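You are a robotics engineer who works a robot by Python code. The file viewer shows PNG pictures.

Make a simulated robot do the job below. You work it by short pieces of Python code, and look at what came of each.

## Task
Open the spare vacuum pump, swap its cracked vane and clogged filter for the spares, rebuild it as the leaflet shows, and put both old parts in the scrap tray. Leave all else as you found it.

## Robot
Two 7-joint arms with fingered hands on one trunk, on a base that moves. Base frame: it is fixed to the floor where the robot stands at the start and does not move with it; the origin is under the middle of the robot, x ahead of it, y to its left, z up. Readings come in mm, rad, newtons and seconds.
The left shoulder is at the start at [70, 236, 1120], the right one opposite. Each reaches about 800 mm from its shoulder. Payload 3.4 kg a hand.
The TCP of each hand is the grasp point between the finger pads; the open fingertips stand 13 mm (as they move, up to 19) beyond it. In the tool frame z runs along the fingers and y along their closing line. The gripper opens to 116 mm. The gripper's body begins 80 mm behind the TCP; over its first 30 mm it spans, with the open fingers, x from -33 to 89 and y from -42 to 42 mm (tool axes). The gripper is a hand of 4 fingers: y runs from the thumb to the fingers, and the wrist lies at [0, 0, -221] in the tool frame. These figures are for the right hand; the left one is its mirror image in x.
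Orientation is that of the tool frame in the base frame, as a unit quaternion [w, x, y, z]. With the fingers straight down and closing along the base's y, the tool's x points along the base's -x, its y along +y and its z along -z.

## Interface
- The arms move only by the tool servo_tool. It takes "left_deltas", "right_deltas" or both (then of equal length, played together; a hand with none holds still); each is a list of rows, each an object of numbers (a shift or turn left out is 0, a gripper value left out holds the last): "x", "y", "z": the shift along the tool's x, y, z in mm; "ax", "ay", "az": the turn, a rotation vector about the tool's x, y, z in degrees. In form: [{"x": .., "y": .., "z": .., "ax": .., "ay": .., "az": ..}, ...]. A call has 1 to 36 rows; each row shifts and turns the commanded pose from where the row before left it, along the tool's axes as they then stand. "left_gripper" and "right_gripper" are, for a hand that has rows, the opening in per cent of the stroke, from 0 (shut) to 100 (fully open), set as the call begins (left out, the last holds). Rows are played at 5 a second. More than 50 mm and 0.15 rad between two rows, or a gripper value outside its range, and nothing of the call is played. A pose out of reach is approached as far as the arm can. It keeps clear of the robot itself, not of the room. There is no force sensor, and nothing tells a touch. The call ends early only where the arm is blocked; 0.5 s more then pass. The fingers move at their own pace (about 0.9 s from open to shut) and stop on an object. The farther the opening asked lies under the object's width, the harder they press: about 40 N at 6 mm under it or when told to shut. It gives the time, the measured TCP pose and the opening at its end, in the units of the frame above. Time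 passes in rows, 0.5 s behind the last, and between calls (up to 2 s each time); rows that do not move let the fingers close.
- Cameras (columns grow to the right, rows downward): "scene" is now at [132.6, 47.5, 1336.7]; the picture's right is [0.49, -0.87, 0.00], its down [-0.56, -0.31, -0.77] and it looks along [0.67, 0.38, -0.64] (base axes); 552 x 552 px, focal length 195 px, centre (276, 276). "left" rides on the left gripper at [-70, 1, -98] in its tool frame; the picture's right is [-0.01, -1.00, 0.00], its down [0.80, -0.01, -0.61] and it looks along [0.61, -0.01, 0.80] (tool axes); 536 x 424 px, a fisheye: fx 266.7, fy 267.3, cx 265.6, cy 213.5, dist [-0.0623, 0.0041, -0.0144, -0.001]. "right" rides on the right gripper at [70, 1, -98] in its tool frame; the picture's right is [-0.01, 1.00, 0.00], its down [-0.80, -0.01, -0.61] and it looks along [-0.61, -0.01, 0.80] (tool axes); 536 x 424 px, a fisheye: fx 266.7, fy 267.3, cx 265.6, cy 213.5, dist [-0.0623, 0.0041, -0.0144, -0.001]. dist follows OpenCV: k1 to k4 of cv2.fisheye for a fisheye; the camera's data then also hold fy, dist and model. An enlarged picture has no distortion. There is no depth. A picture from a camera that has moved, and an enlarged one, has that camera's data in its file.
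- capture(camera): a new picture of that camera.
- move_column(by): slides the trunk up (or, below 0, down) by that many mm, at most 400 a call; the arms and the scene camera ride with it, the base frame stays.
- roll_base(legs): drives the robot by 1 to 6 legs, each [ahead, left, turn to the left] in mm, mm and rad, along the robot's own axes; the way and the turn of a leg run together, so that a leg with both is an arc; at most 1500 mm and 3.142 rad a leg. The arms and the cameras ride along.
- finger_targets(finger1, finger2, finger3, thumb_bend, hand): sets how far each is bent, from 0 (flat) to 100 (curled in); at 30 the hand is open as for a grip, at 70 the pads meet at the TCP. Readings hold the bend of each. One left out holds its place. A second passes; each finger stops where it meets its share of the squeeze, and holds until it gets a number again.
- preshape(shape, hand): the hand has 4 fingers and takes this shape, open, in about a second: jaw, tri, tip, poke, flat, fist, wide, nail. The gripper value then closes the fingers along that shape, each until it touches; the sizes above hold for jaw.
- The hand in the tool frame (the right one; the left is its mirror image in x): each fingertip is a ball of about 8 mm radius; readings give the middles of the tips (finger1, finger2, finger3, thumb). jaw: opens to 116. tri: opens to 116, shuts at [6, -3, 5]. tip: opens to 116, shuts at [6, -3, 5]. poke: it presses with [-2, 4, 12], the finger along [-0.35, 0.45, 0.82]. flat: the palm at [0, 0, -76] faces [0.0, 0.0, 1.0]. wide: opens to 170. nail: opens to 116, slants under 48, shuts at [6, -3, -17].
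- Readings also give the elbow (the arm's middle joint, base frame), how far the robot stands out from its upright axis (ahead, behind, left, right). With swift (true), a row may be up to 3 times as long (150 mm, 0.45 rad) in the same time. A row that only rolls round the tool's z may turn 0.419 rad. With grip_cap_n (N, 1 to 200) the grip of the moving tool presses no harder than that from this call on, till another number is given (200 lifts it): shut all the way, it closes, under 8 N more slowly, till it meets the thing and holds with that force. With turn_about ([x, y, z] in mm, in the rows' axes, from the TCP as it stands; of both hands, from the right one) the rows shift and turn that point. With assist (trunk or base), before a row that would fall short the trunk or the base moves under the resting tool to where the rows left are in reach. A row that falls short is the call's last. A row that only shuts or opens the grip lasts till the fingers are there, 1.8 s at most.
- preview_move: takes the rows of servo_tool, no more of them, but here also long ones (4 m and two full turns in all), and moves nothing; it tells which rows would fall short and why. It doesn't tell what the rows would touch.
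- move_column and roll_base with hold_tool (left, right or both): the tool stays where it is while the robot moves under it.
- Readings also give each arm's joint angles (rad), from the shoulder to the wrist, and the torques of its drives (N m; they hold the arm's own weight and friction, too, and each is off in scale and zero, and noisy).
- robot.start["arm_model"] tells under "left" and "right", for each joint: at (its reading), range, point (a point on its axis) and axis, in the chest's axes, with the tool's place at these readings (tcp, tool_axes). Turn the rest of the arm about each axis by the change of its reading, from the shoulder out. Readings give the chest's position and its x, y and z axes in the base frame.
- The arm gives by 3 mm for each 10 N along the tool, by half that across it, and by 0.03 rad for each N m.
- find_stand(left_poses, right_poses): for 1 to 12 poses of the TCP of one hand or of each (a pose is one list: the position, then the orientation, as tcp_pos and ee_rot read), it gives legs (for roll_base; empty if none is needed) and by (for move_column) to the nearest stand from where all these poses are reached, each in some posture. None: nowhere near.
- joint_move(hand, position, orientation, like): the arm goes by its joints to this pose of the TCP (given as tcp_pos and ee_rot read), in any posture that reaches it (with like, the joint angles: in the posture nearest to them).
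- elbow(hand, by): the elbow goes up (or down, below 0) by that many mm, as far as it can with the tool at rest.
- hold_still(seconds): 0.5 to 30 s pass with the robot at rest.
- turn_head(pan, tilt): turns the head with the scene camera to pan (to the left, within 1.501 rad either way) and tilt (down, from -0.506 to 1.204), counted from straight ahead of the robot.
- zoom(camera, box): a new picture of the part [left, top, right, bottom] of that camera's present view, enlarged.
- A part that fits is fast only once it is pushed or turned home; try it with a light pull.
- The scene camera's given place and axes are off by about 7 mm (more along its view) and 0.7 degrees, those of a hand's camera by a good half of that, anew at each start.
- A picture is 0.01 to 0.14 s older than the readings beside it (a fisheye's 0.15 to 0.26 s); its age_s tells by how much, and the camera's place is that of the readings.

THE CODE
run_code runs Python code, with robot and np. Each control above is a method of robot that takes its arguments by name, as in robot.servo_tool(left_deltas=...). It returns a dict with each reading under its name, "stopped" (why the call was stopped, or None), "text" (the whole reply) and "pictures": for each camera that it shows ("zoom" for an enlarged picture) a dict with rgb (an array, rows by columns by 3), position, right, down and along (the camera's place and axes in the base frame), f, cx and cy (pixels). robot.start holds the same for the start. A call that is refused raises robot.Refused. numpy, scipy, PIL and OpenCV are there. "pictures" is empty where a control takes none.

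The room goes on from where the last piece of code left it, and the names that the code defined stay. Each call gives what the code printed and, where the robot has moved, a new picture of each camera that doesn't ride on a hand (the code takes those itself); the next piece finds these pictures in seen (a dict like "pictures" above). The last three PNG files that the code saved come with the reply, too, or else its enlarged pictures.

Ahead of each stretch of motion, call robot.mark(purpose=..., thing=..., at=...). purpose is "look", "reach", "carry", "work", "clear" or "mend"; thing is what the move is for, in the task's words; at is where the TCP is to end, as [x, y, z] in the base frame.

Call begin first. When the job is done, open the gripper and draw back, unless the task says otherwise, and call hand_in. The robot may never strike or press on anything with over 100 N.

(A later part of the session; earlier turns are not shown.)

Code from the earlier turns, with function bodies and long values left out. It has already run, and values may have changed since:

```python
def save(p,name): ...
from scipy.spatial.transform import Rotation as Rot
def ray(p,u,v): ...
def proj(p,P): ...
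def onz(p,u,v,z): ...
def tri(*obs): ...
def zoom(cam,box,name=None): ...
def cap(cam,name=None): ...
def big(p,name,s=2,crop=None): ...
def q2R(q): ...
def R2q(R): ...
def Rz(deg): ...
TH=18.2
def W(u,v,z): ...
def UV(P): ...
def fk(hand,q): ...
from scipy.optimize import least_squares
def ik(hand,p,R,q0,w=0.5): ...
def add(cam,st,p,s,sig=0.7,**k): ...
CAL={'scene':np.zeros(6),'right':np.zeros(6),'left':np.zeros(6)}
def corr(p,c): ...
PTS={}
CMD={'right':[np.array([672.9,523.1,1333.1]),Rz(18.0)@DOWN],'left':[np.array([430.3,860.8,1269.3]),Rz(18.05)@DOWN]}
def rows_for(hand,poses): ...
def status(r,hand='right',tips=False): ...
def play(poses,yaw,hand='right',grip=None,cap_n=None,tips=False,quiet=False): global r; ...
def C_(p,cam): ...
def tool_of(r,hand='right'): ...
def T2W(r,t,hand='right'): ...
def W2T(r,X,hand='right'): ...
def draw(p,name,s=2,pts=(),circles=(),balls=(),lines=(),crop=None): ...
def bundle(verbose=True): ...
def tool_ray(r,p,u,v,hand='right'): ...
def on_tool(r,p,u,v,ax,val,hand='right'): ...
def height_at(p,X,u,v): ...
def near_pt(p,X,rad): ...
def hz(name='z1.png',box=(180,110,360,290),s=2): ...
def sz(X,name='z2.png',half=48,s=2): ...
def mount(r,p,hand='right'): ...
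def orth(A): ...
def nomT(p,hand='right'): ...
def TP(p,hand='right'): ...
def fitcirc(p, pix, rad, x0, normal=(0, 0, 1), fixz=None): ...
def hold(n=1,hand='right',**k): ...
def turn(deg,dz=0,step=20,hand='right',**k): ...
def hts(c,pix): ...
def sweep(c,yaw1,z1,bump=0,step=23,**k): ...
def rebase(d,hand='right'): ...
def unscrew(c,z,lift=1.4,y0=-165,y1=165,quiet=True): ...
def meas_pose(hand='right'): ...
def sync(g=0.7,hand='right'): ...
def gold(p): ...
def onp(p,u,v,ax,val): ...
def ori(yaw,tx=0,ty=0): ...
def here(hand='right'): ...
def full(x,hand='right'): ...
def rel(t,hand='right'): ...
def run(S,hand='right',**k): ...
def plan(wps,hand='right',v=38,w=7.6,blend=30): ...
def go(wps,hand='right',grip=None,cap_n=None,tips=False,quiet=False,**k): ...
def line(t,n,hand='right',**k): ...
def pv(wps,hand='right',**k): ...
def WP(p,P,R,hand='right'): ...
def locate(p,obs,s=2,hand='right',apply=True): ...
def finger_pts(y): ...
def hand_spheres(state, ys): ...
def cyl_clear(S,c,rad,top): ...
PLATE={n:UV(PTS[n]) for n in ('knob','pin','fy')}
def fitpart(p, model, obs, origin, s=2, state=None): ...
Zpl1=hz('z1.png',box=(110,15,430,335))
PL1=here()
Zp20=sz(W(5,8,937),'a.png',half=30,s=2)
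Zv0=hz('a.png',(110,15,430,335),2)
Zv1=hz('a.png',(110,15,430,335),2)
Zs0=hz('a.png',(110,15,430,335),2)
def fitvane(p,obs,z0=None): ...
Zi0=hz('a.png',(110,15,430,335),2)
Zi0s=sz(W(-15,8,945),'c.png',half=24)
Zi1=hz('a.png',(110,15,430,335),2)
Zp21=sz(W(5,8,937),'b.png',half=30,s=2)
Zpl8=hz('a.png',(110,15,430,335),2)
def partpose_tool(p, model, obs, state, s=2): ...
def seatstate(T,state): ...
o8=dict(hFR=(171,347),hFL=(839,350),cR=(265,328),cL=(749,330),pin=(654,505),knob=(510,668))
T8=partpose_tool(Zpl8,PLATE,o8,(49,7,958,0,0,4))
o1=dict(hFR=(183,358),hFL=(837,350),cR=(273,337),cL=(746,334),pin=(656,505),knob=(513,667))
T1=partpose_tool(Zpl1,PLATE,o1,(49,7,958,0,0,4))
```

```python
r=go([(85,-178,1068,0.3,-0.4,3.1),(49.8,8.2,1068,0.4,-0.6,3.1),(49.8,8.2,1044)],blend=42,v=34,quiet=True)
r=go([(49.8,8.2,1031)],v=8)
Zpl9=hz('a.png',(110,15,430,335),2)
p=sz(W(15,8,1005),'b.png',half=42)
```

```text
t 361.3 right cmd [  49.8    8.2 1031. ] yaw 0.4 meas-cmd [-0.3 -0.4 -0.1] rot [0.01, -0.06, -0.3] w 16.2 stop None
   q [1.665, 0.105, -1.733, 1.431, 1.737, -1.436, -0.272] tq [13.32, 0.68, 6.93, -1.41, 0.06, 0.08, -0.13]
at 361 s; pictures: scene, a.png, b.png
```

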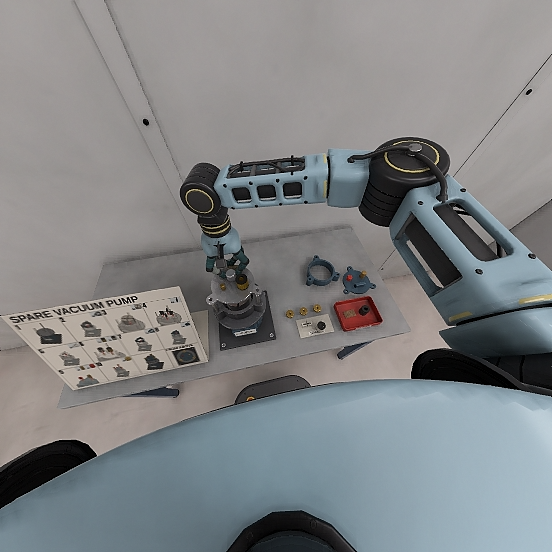

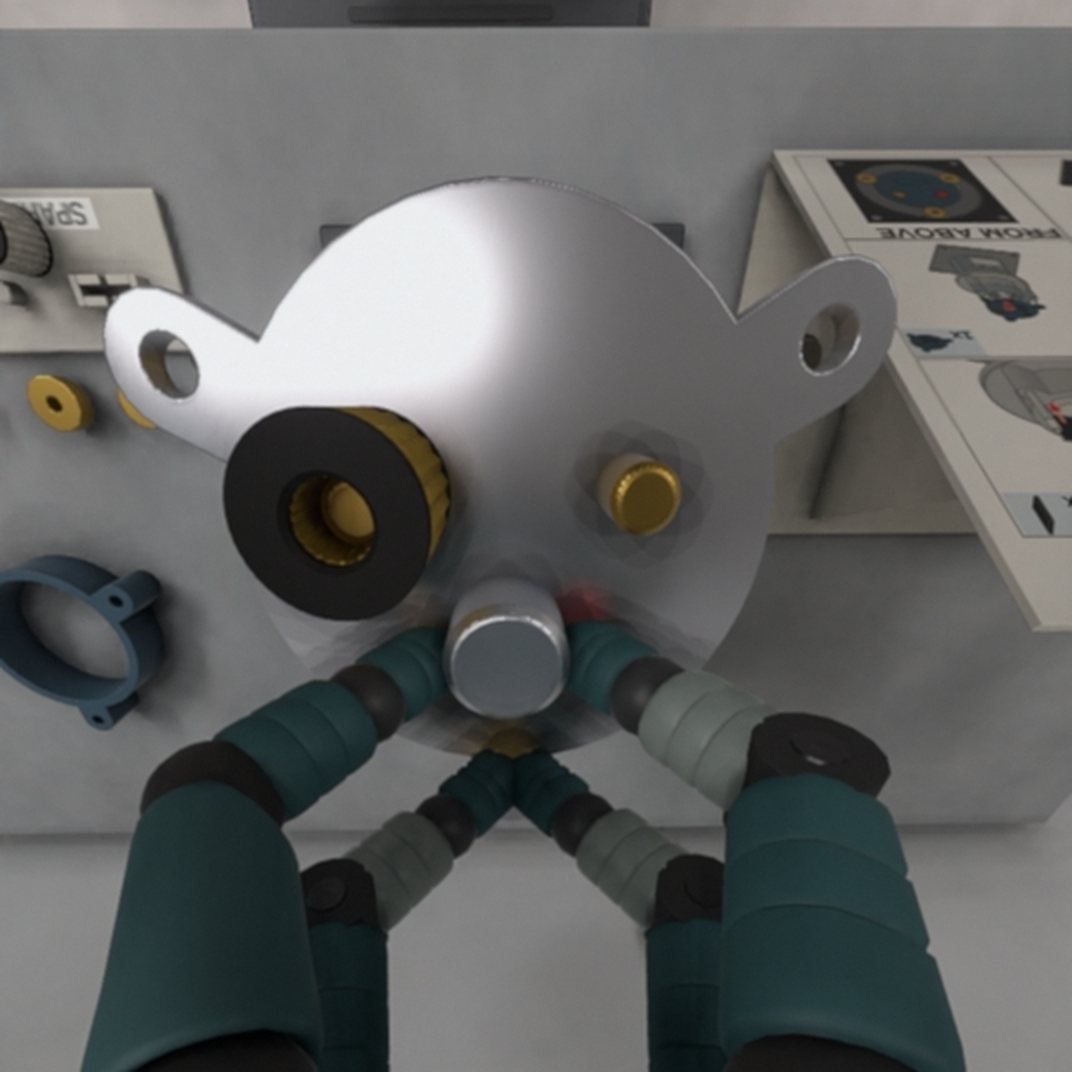

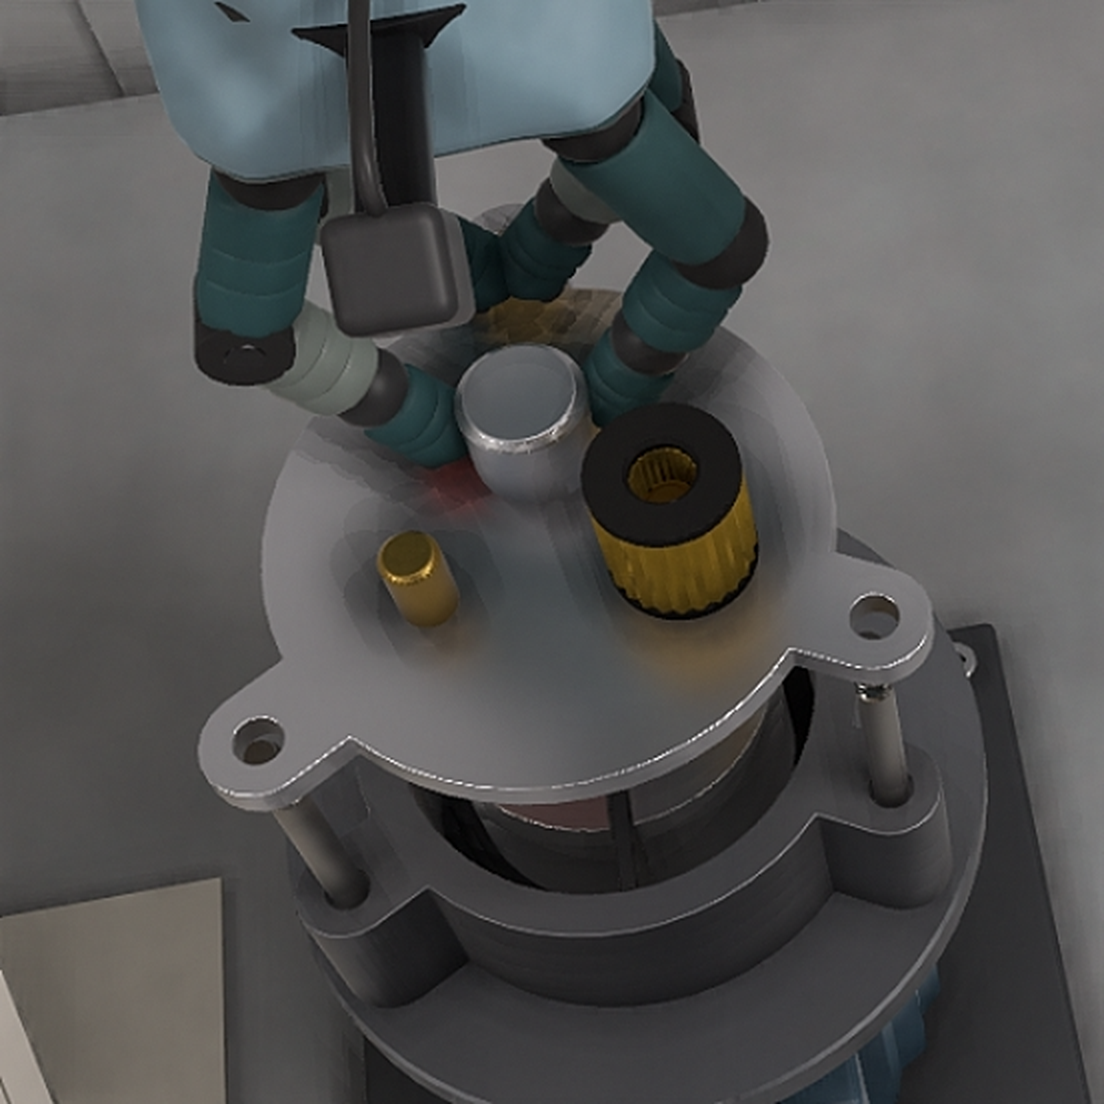

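```python
Zpl9s=p
add('right','v0',Zv0,2,bFR=(358,444),bFL=(657,440),sB=(515,1023),cBL=(217,513),cFL=(173,384),lfB=(769,346),lfT=(963,965),pFR=(334,414),pFL=(682,409),tFR=(83,562))
add('right','v1',Zv1,2,bFR=(341,455),bFL=(671,451),cBL=(189,529),cFL=(135,388),lfB=(800,346),pFR=(313,423),pFL=(701,417),tFR=(40,584))
add('right','i0',Zi0,2,bFR=(321,346),bFL=(656,336),cBL=(166,437),cFL=(104,276),sFR=(178,716),sFL=(843,690),sB=(519,976),lfB=(779,222),lfT=(1069,870),pFR=(291,312),pFL=(683,300),tFR=(14,498))
add('right','i1',Zi1,2,bFR=(324,348),bFL=(660,338),cBL=(168,440),cFL=(105,278),sFR=(187,730),sFL=(860,701),sB=(527,986),lfB=(784,224),pFR=(294,314),pFL=(688,302),tFR=(15,501))
add('right','s0',Zs0,2,cBR=(390,101),cFR=(688,100),cBL=(441,622),cFL=(620,619),bFR=(538,818),bFL=(531,984),tFR=(293,311))
PTS['lfT']=W(39,151,1004)
CAL0={k:v.copy() for k,v in CAL.items()}; PTS0={k:v.copy() for k,v in PTS.items()}
bundle(False)
for n in ('lfB','lfT','pFR','pFL','tFR','sFR','sFL','sB','bFR','bFL','cFL'): print(n,UV(PTS[n]), UV(PTS0[n]) if n in PTS0 else '')
print(CAL,CAL0)
Zpl9a=hz('a.png',(150,90,200,140),2)
Zpl9b=hz('b.png',(335,85,385,135),2)
Zpl9t=sz(W(-23,8,985),'c.png',half=30)
```

```text
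lfB [-114.9  150.3  744.2] 
lfT [  35.9  148.  1005. ] [  39.  151. 1004.]
pFR [-87.8 -89.9 749.4] 
pFL [-87.1 107.2 750. ] 
tFR [  -9.  -269.3  759. ] 
sFR [ -23.5  -51.8 1003.7] [ -23.7  -51.5 1004. ]
sFL [ -22.8   68.  1003.7] [ -22.8   68.2 1004.1]
sB [  80.8    7.6 1003.5] [  80.6    7.7 1004. ]
bFR [-74.1 -76.5 757. ] [-74.3 -76.  757.9]
bFL [-73.2  93.9 757. ] [-73.3  94.3 758. ]
cFL [-103.8 -176.9  745.6] [-104.1 -176.5  746.4]
{'scene': array([-4.2,  1.2, -3.1, -5.9,  1.7,  3.5]), 'right': array([-1.6, -6.5,  1.1, -6.2, -1.2,  3.5]), 'left': array([-0.,  0.,  0.,  0.,  0., -0.])} {'scene': array([-4.5,  1.2, -3.4, -6. ,  2. ,  4.7]), 'right': array([-1.6, -6.3,  0.9, -5.2, -1.7,  4.1]), 'left': array([ 0., -0., -0.,  0., -0.,  0.])}
at 361 s; pictures: a.png, b.png, c.png
```

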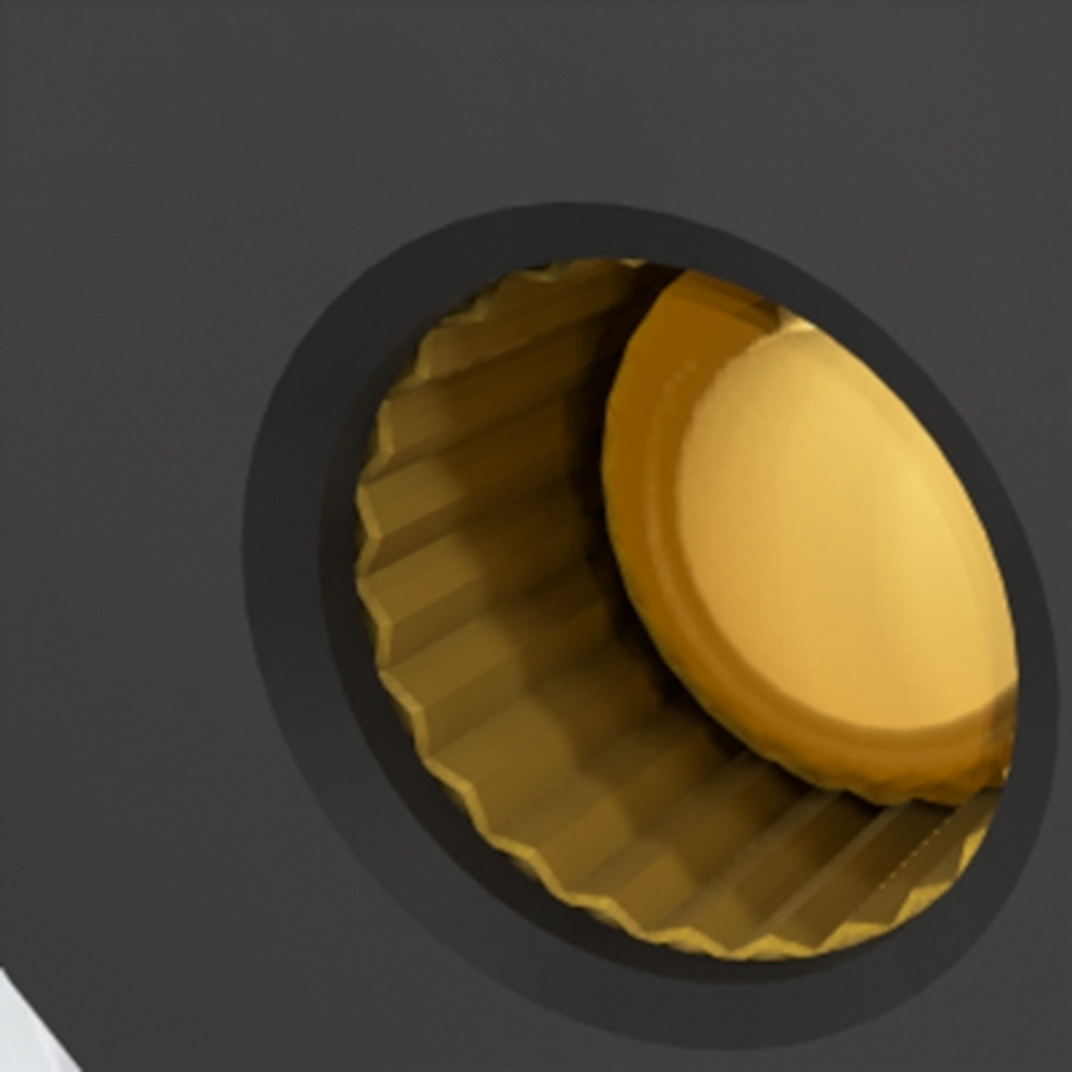

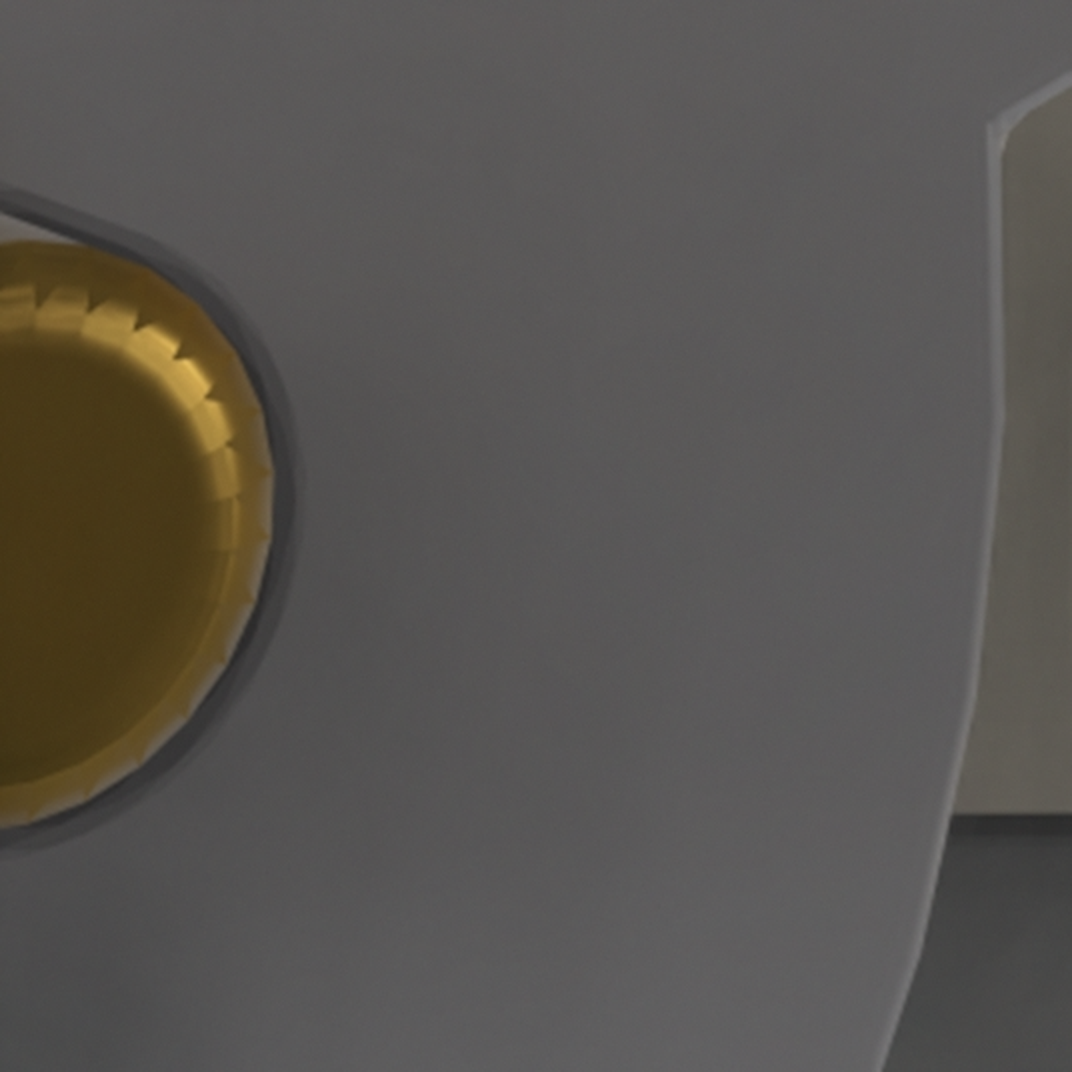

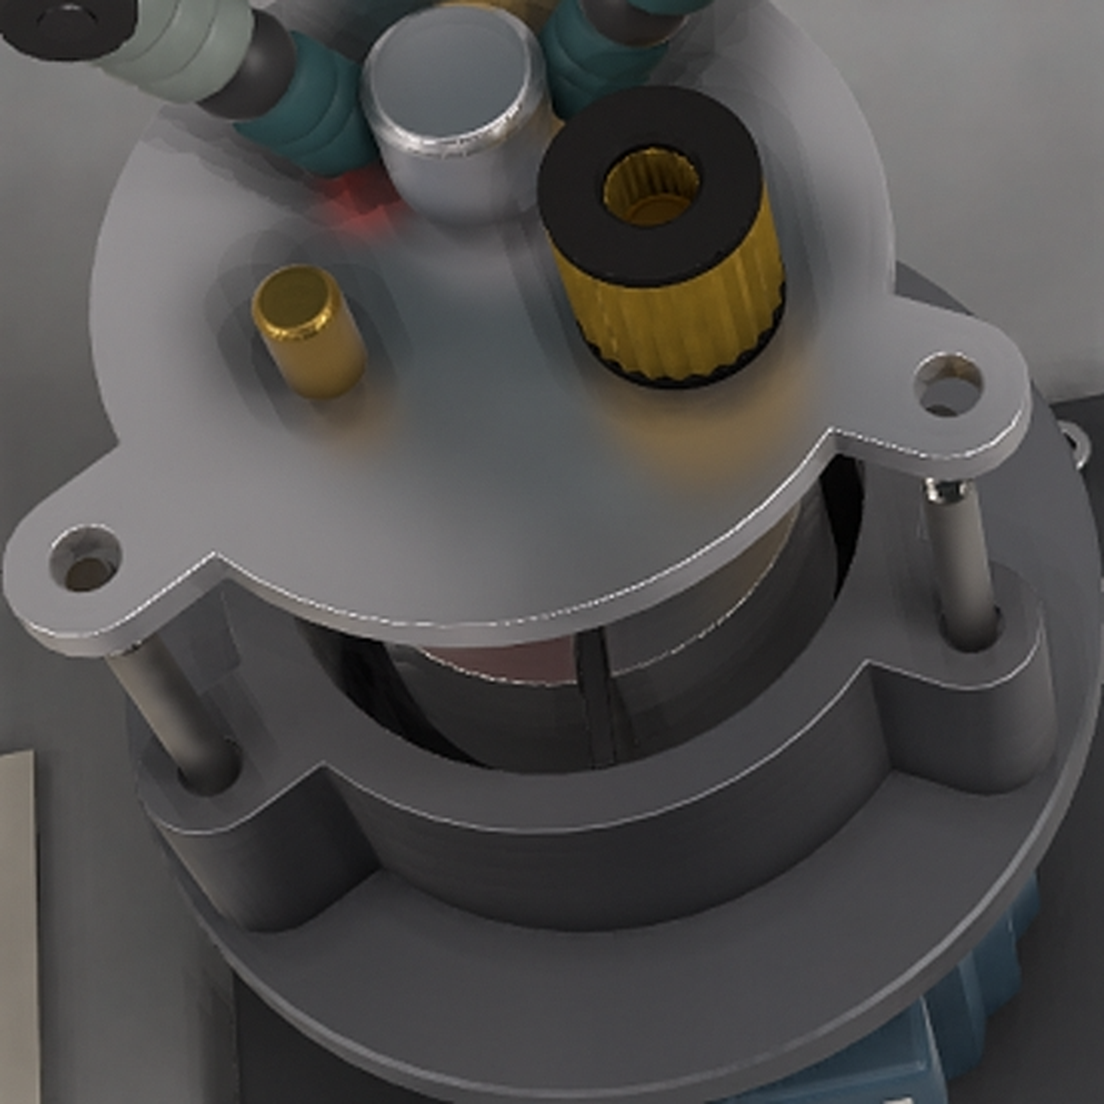

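```python
add('right','i0',Zi0,2,stR=(354,561),stL=(652,549))
add('right','i1',Zi1,2,stR=(359,567),stL=(660,554))
add('scene','p20',Zp20,2,stR=(842,688),stL=(294,792),sFR=(911,452),sFL=(61,609))
add('scene','p21',Zp21,2,stR=(848,691),stL=(307,792),sFR=(917,461),sFL=(77,614))
add('scene','i0s',Zi0s,2,stR=(925,619),stL=(240,745),sFR=(1008,321))
bundle(False)
for n in ('stR','stL','sFR','sFL','sB'): print(n,UV(PTS[n]))
def joint(model,hp,hfix,hobs,sp,sfix,sobs,show=('hFR','hFL','hB'),prior=None):
    Pm,Rm=meas_pose(); c=np.array([11.3,8,model['hFR'][2]])
    def part(x,m): return W(*(c+x[12:15]+Rot.from_rotvec(np.radians(x[15:18])).apply(np.array(m)-c)))
    def f(x):
        q=WP(hp,Pm+x[:3],Rot.from_rotvec(x[3:6]/1000).as_matrix()@Rm); out=[x[:3]/1.0,x[3:6]/2.0,x[6:9]/0.8,x[9:12]/1.5]
        out+=[(proj(q,PTS[n])-np.array(uv)/2)/0.8 for n,uv in hfix.items()]+[(proj(q,part(x,model[n]))-np.array(uv)/2)/0.8 for n,uv in hobs.items()]
        if sp is not None:
            s=corr(sp,CAL['scene']+x[6:12])
            out+=[(proj(s,PTS[n])-np.array(uv)/2)/0.8 for n,uv in sfix.items()]+[(proj(s,part(x,model[n]))-np.array(uv)/2)/0.8 for n,uv in sobs.items()]
        return np.concatenate(out)
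    x0=np.zeros(18); x0[14]=60 if prior is None else prior
    so=least_squares(f,x0); x=so.x
    print('hand',UV(Pm+x[:3]),'vs cmd',Rz(-TH)@(Pm+x[:3]-CMD['right'][0]),'res',np.round(so.fun,1))
    print('part shift',np.round(x[12:15],2).tolist(),'turn',np.round(x[15:18],2).tolist())
    for n in show: print(n,UV(part(x,model[n])),'off stud',(UV(part(x,model[n]))-UV(PTS['s'+n[1:]]))[:2])
    return x,UV(Pm+x[:3])
x,hp=joint(PLATE,Zpl9,dict(cFL=(153,187),pFR=(321,226),pFL=(684,224),lfB=(775,151),lfT=(1033,630),tFR=(54,404)),dict(hFR=(169,365),hFL=(831,340),cR=(259,343),cL=(737,323),pin=(647,500),knob=(508,668)),
  Zpl9t,dict(stR=(868,661),stL=(325,764)),dict(hFR=(949,384),hFL=(86,559),cR=(830,429),cL=(215,552),pin=(292,296),knob=(450,73)))
```

```text
stR [-25.7 -34.6 933.9]
stL [-25.5  51.3 934.7]
sFR [ -23.5  -51.7 1003.7]
sFL [ -22.8   68.  1003.7]
sB [  80.7    7.6 1003.5]
hand [  48.7    8.3 1030.7] vs cmd [-1.1  0.1 -0.3] res [-1.1 -0.   0.3  0.8 -1.8  0.5 -0.3  0.   0.6 -0.1 -0.   0.1 -0.1  0.6  0.5  0.3  0.2  0.3 -0.9  0.9  0.8 -0.6  0.2 -0.6 -0.5  0.7  0.3 -0.2  0.2 -0.6 -0.2
  0.2  0.4  0.2 -0.8 -0.7  1.2  0.4 -0.9 -0.2  0.  -0.2 -0.8 -1.  -0.9 -1.2  0.4 -1.2  0.9  2.2 -0.   1.1]
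part shift [-1.56, -1.56, 71.75] turn [0.55, -1.56, 1.72]
hFR [ -22.9  -54.1 1014.8] off stud [ 0.6 -2.4]
hFL [ -25.6   65.5 1015.9] off stud [-2.8 -2.5]
hB [  79.     8.1 1018.1] off stud [-1.7  0.5]
at 361 s; pictures: none, as the robot has not moved
```

```python
def corrected(x,hp,model,dz=0,g=1):
    c=np.array([11.3,8,model['hFR'][2]]); cn=c+x[12:15]; Ri=Rot.from_rotvec(-g*np.radians(x[15:18]))
    new=np.array([cn[0]-g*x[12],cn[1]-g*x[13],cn[2]+dz])+Ri.apply(hp-cn); s=here(); Rn=Rz(TH)@Ri.as_matrix()@Rz(-TH)@ori(*s[3:])
    a=least_squares(lambda a: Rot.from_matrix(ori(*a)@Rn.T).as_rotvec(degrees=True),s[3:]).x
    t=np.r_[s[:3]+new-hp,a]; print('target',np.round(t,2).tolist()); return t
t=corrected(x,hp,PLATE,dz=-2.5)
r=line(t,3)
Zpl10=hz('a.png',(110,15,430,335),2)
Zpl10t=sz(W(-20,8,990),'b.png',half=32)
```

```text
target [51.78, 8.72, 1027.42, -1.34, -0.04, 4.65]
t 362.4 right cmd [  51.8    8.7 1027.4] yaw -1.3 meas-cmd [ 0.5  1.1 -0.6] rot [-0.18, -0.11, -0.05] w 16.2 stop None
   q [1.651, 0.082, -1.731, 1.382, 1.752, -1.454, -0.272] tq [13.55, -0.68, 6.78, -1.1, 0.11, 0.07, -0.07]
at 362 s; pictures: scene, a.png, b.png
```

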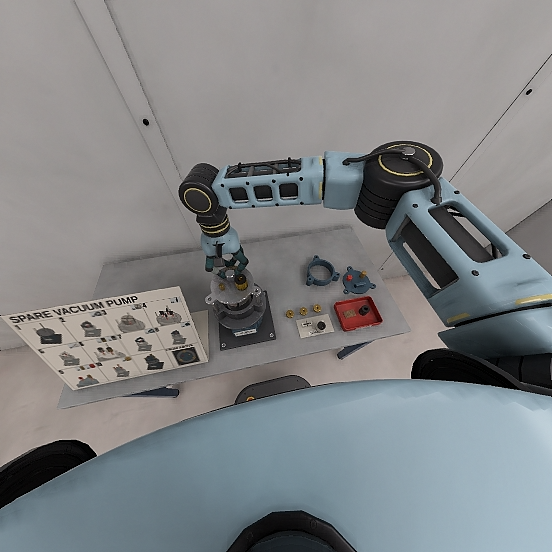

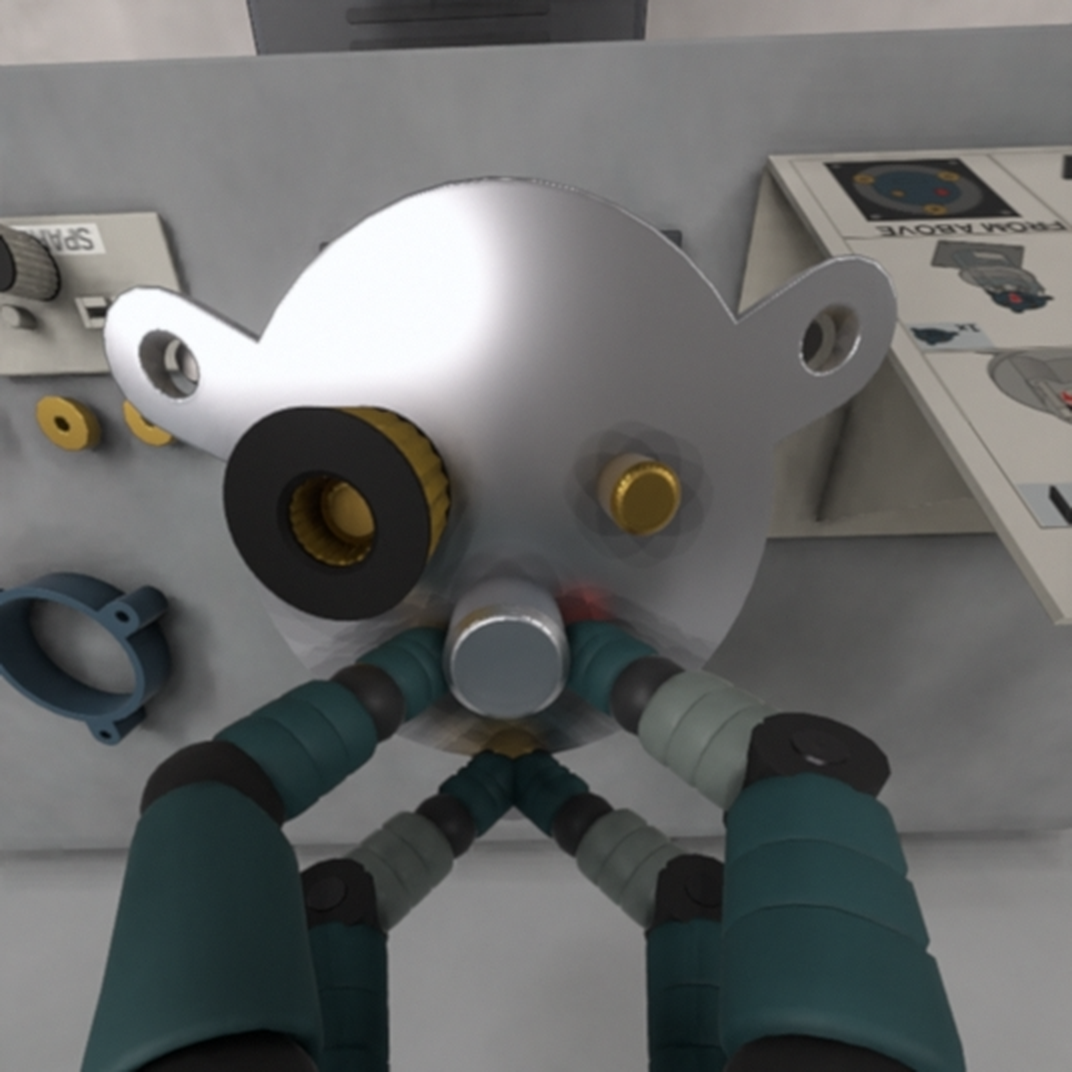

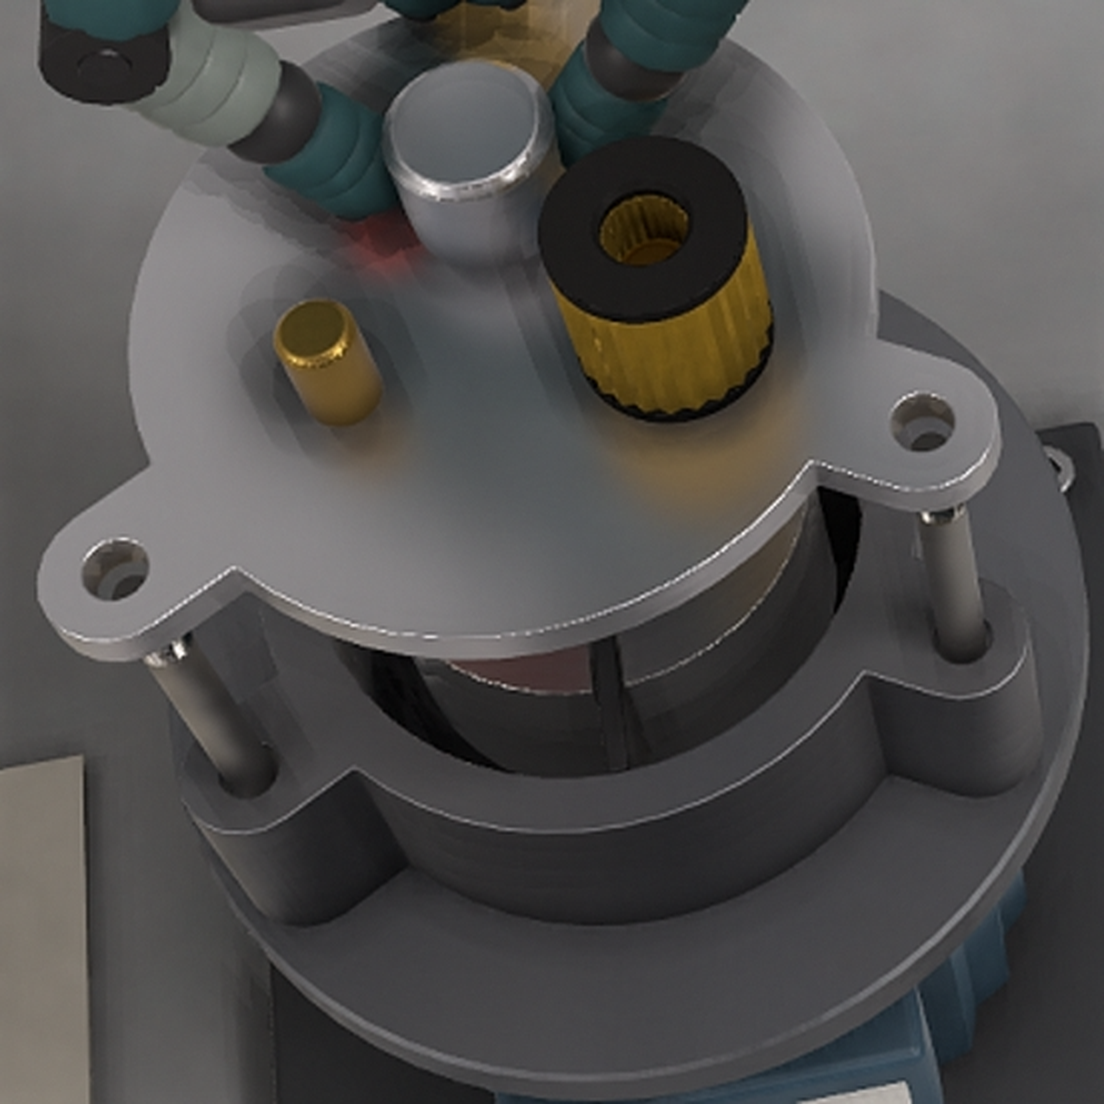

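```python
x,hp=joint(PLATE,Zpl10,dict(cFL=(158,212),pFR=(320,243),pFL=(682,230),lfB=(769,156),lfT=(1057,623),tFR=(62,424)),dict(hFR=(169,365),hFL=(831,340),cR=(259,343),cL=(737,323),pin=(647,500),knob=(508,668)),
  Zpl10t,dict(stR=(863,671),stL=(356,767)),dict(hFR=(923,422),hFL=(115,570),cR=(811,461),cL=(235,567),pin=(312,329),knob=(468,124)))
```

```text
hand [  50.7    9.7 1026.1] vs cmd [-1.1  1.  -1.3] res [-1.5 -1.1 -0.7  1.8 -2.5  2.2 -0.3  0.   0.6 -0.2  0.2 -0.3 -0.5  1.1  0.8  1.2 -0.6  0.3  0.2  0.3  0.8 -1.1  0.6  0.3 -0.2  0.6  0.5 -0.2  0.2 -0.8 -0.2
  0.1 -0.   0.2 -1.3 -0.7  2.1  0.5 -1.2  0.1  0.1 -0.1  0.2 -0.9 -1.  -0.5  1.  -1.9  0.7  1.4 -1.9  1.5]
part shift [-0.03, 0.52, 68.14] turn [0.23, -0.12, 0.36]
hFR [ -22.8  -51.2 1012.3] off stud [0.7 0.5]
hFL [ -22.7   68.4 1012.8] off stud [0.1 0.4]
hB [  80.6    8.6 1012.8] off stud [-0.2  0.9]
at 362 s; pictures: none, as the robot has not moved
```

```python
s=here(); r=run([(s[0],s[1]-0.4,s[2]-d,s[3]-0.2,s[4]+0.1,s[5]) for d in (1.5,3,5,7,9,12)])
Zpl11=hz('a.png',(110,15,430,335),2)
p=sz(W(15,8,1005),'b.png',half=42)
```

```text
t 364.2 right cmd [  51.8    8.3 1015.4] yaw -1.5 meas-cmd [ 0.8 -1.3 -0.8] rot [-0.08, -0.11, 0.14] w 16.2 stop None
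   q [1.628, 0.084, -1.744, 1.375, 1.737, -1.438, -0.279] tq [13.58, 1.1, 6.36, -1.64, -0.3, 0.02, -0.13]
at 364 s; pictures: scene, a.png, b.png
```

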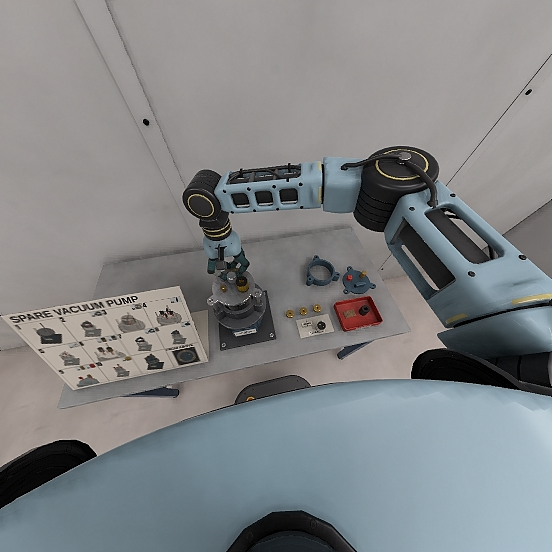

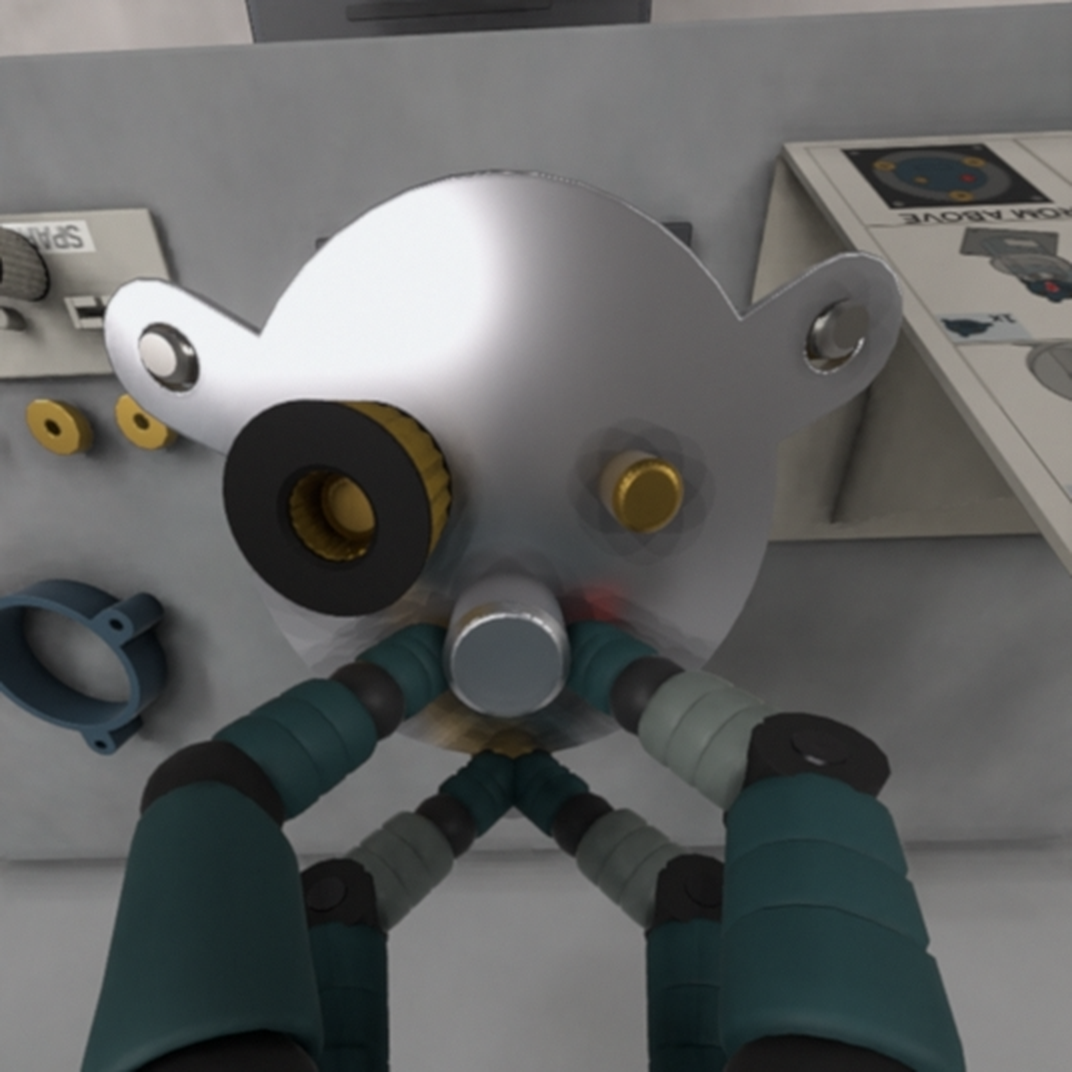

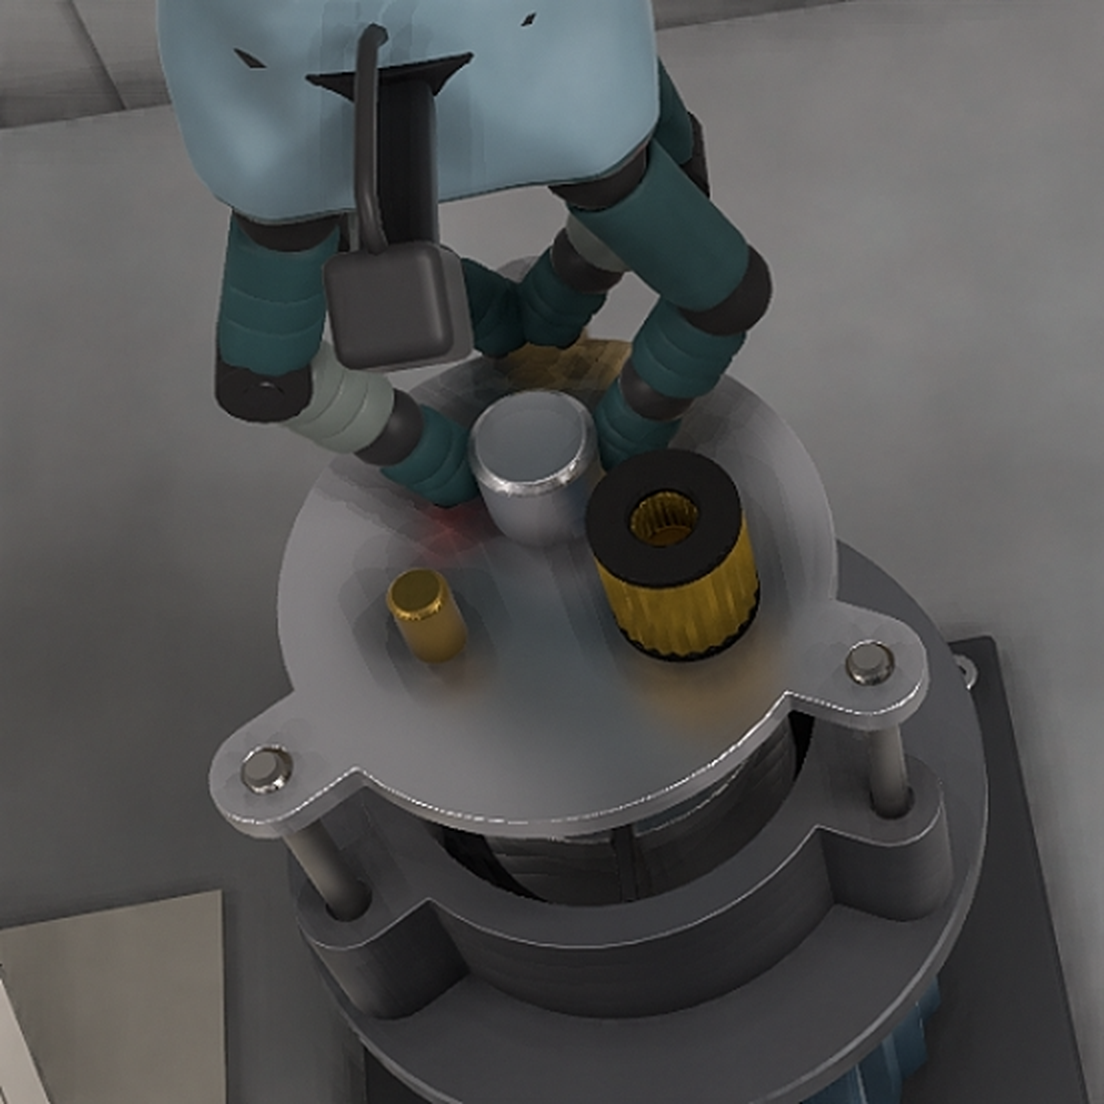

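```python
s=here(); r=run([(s[0]-0.2,s[1]+0.5,z,s[3],s[4],s[5]) for z in (1011,1004,996,988,980,973,967,963,960.5,958.5,957.5)])
Zpl12=hz('a.png',(110,15,430,335),2)
Zpl12s=sz(W(5,8,950),'b.png',half=36)
```

```text
t 366.9 right cmd [ 51.6   8.8 957.5] yaw -1.5 meas-cmd [1.9 1.4 0.6] rot [-0.06, 0.0, 0.27] w 16.2 stop None
   q [1.531, 0.052, -1.812, 1.325, 1.667, -1.346, -0.291] tq [14.18, -2.17, 6.87, -0.64, 0.25, 0.29, -0.06]
at 367 s; pictures: scene, a.png, b.png
```

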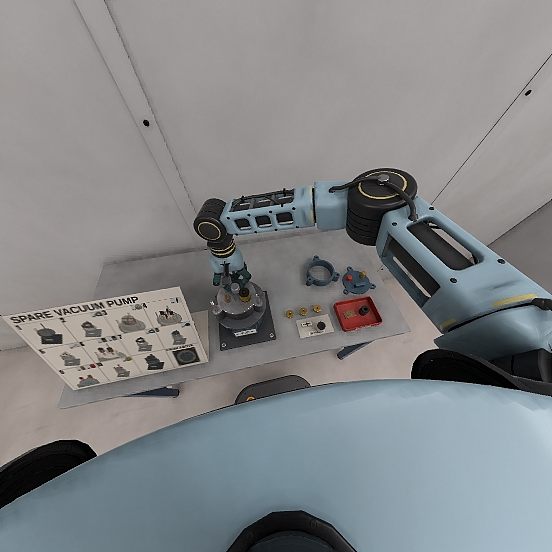

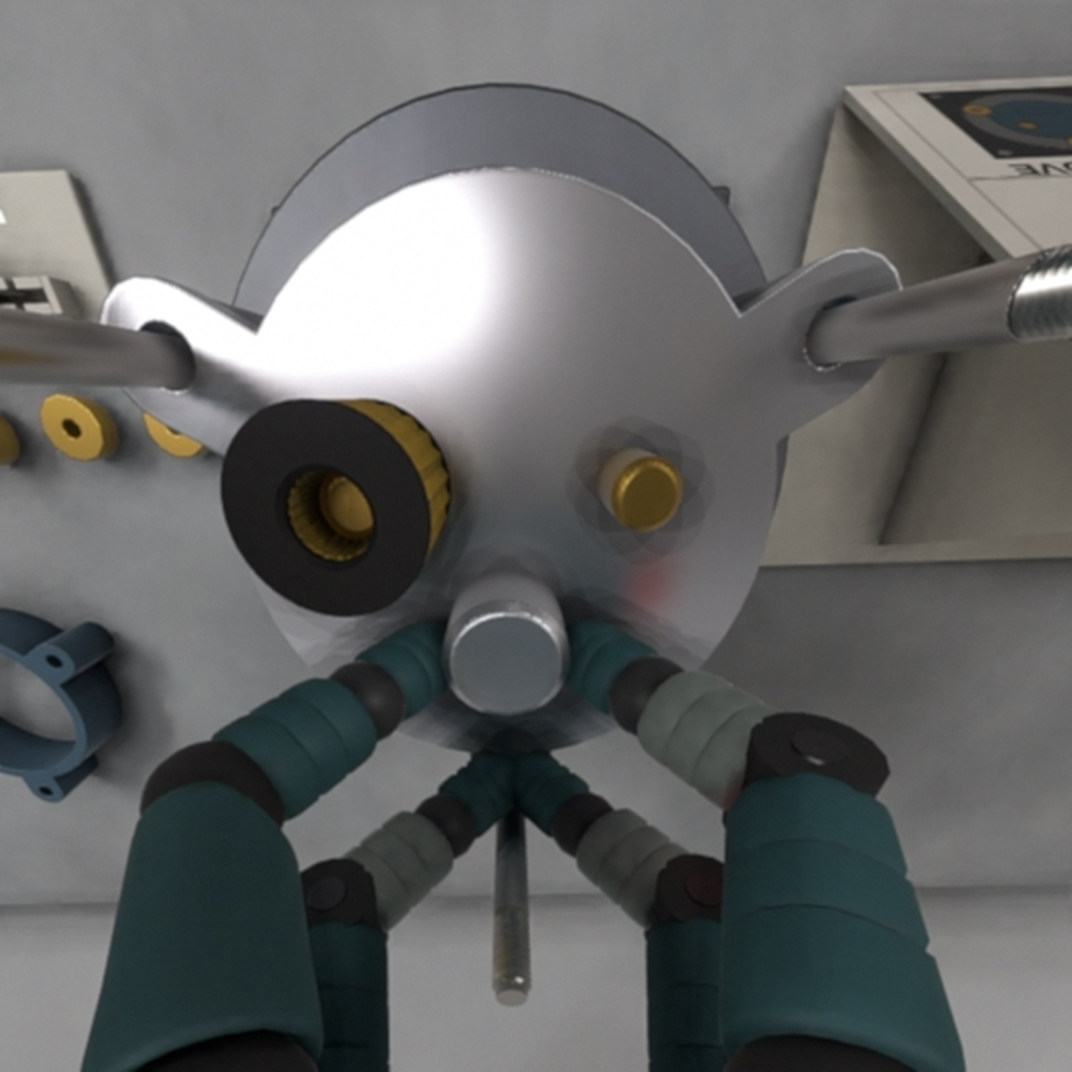

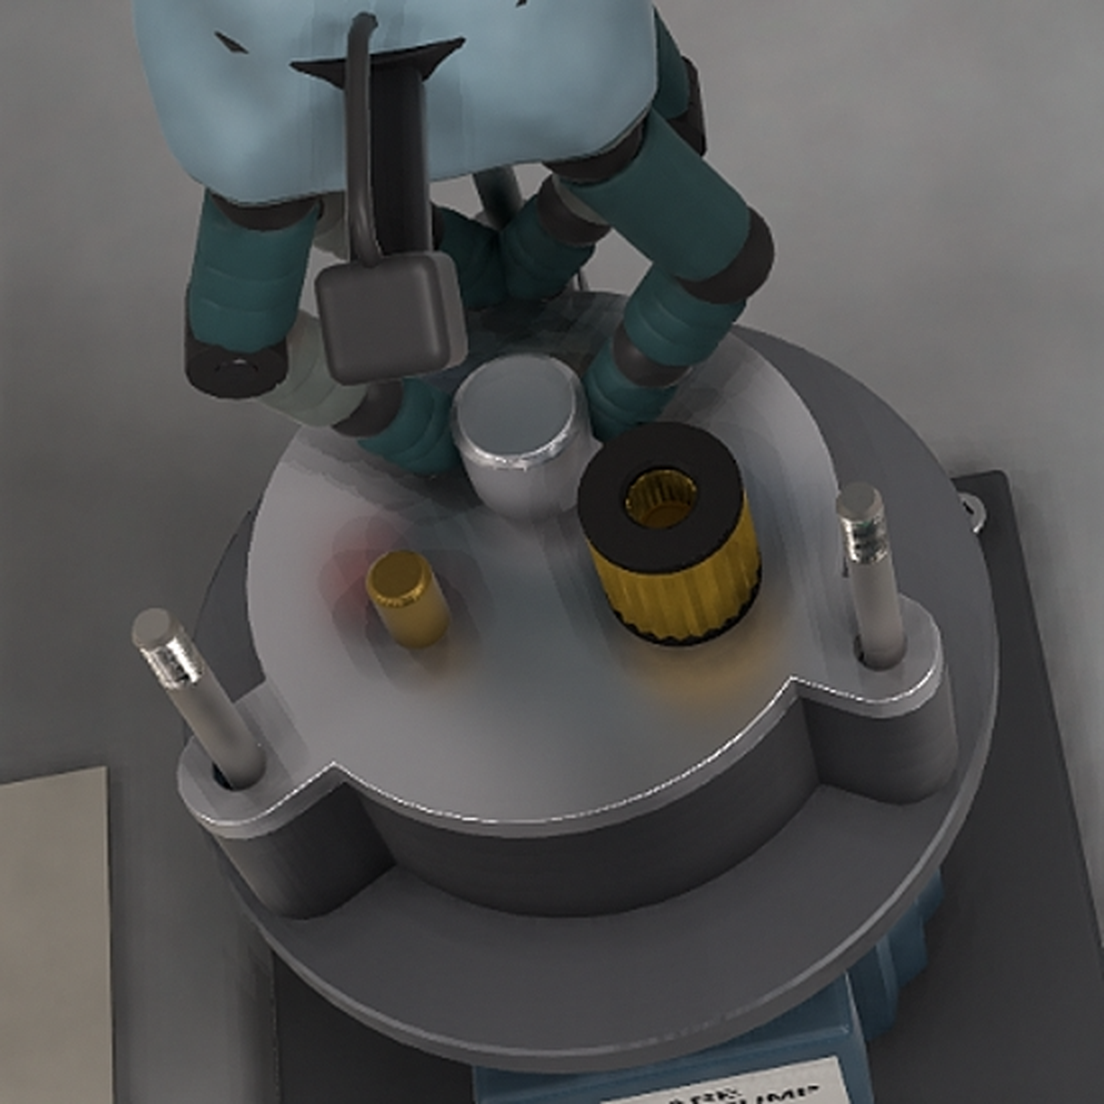

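```python
s=here(); r=run([(s[0]-0.4,s[1]-0.6,z,s[3],s[4],s[5]) for z in (956.2,955)])
Zpl13s=sz(W(5,8,950),'b.png',half=36)
Zpl13=hz('a.png',(110,15,430,335),2)
```

```text
t 367.8 right cmd [ 51.2   8.2 955. ] yaw -1.5 meas-cmd [1.7 1.8 3.1] rot [-0.06, 0.0, 0.16] w 14.9 stop None
   q [1.527, 0.049, -1.812, 1.319, 1.665, -1.346, -0.293] tq [10.18, -2.23, 4.78, 1.12, 0.72, 0.08, -0.08]
at 368 s; pictures: scene, b.png, a.png
```

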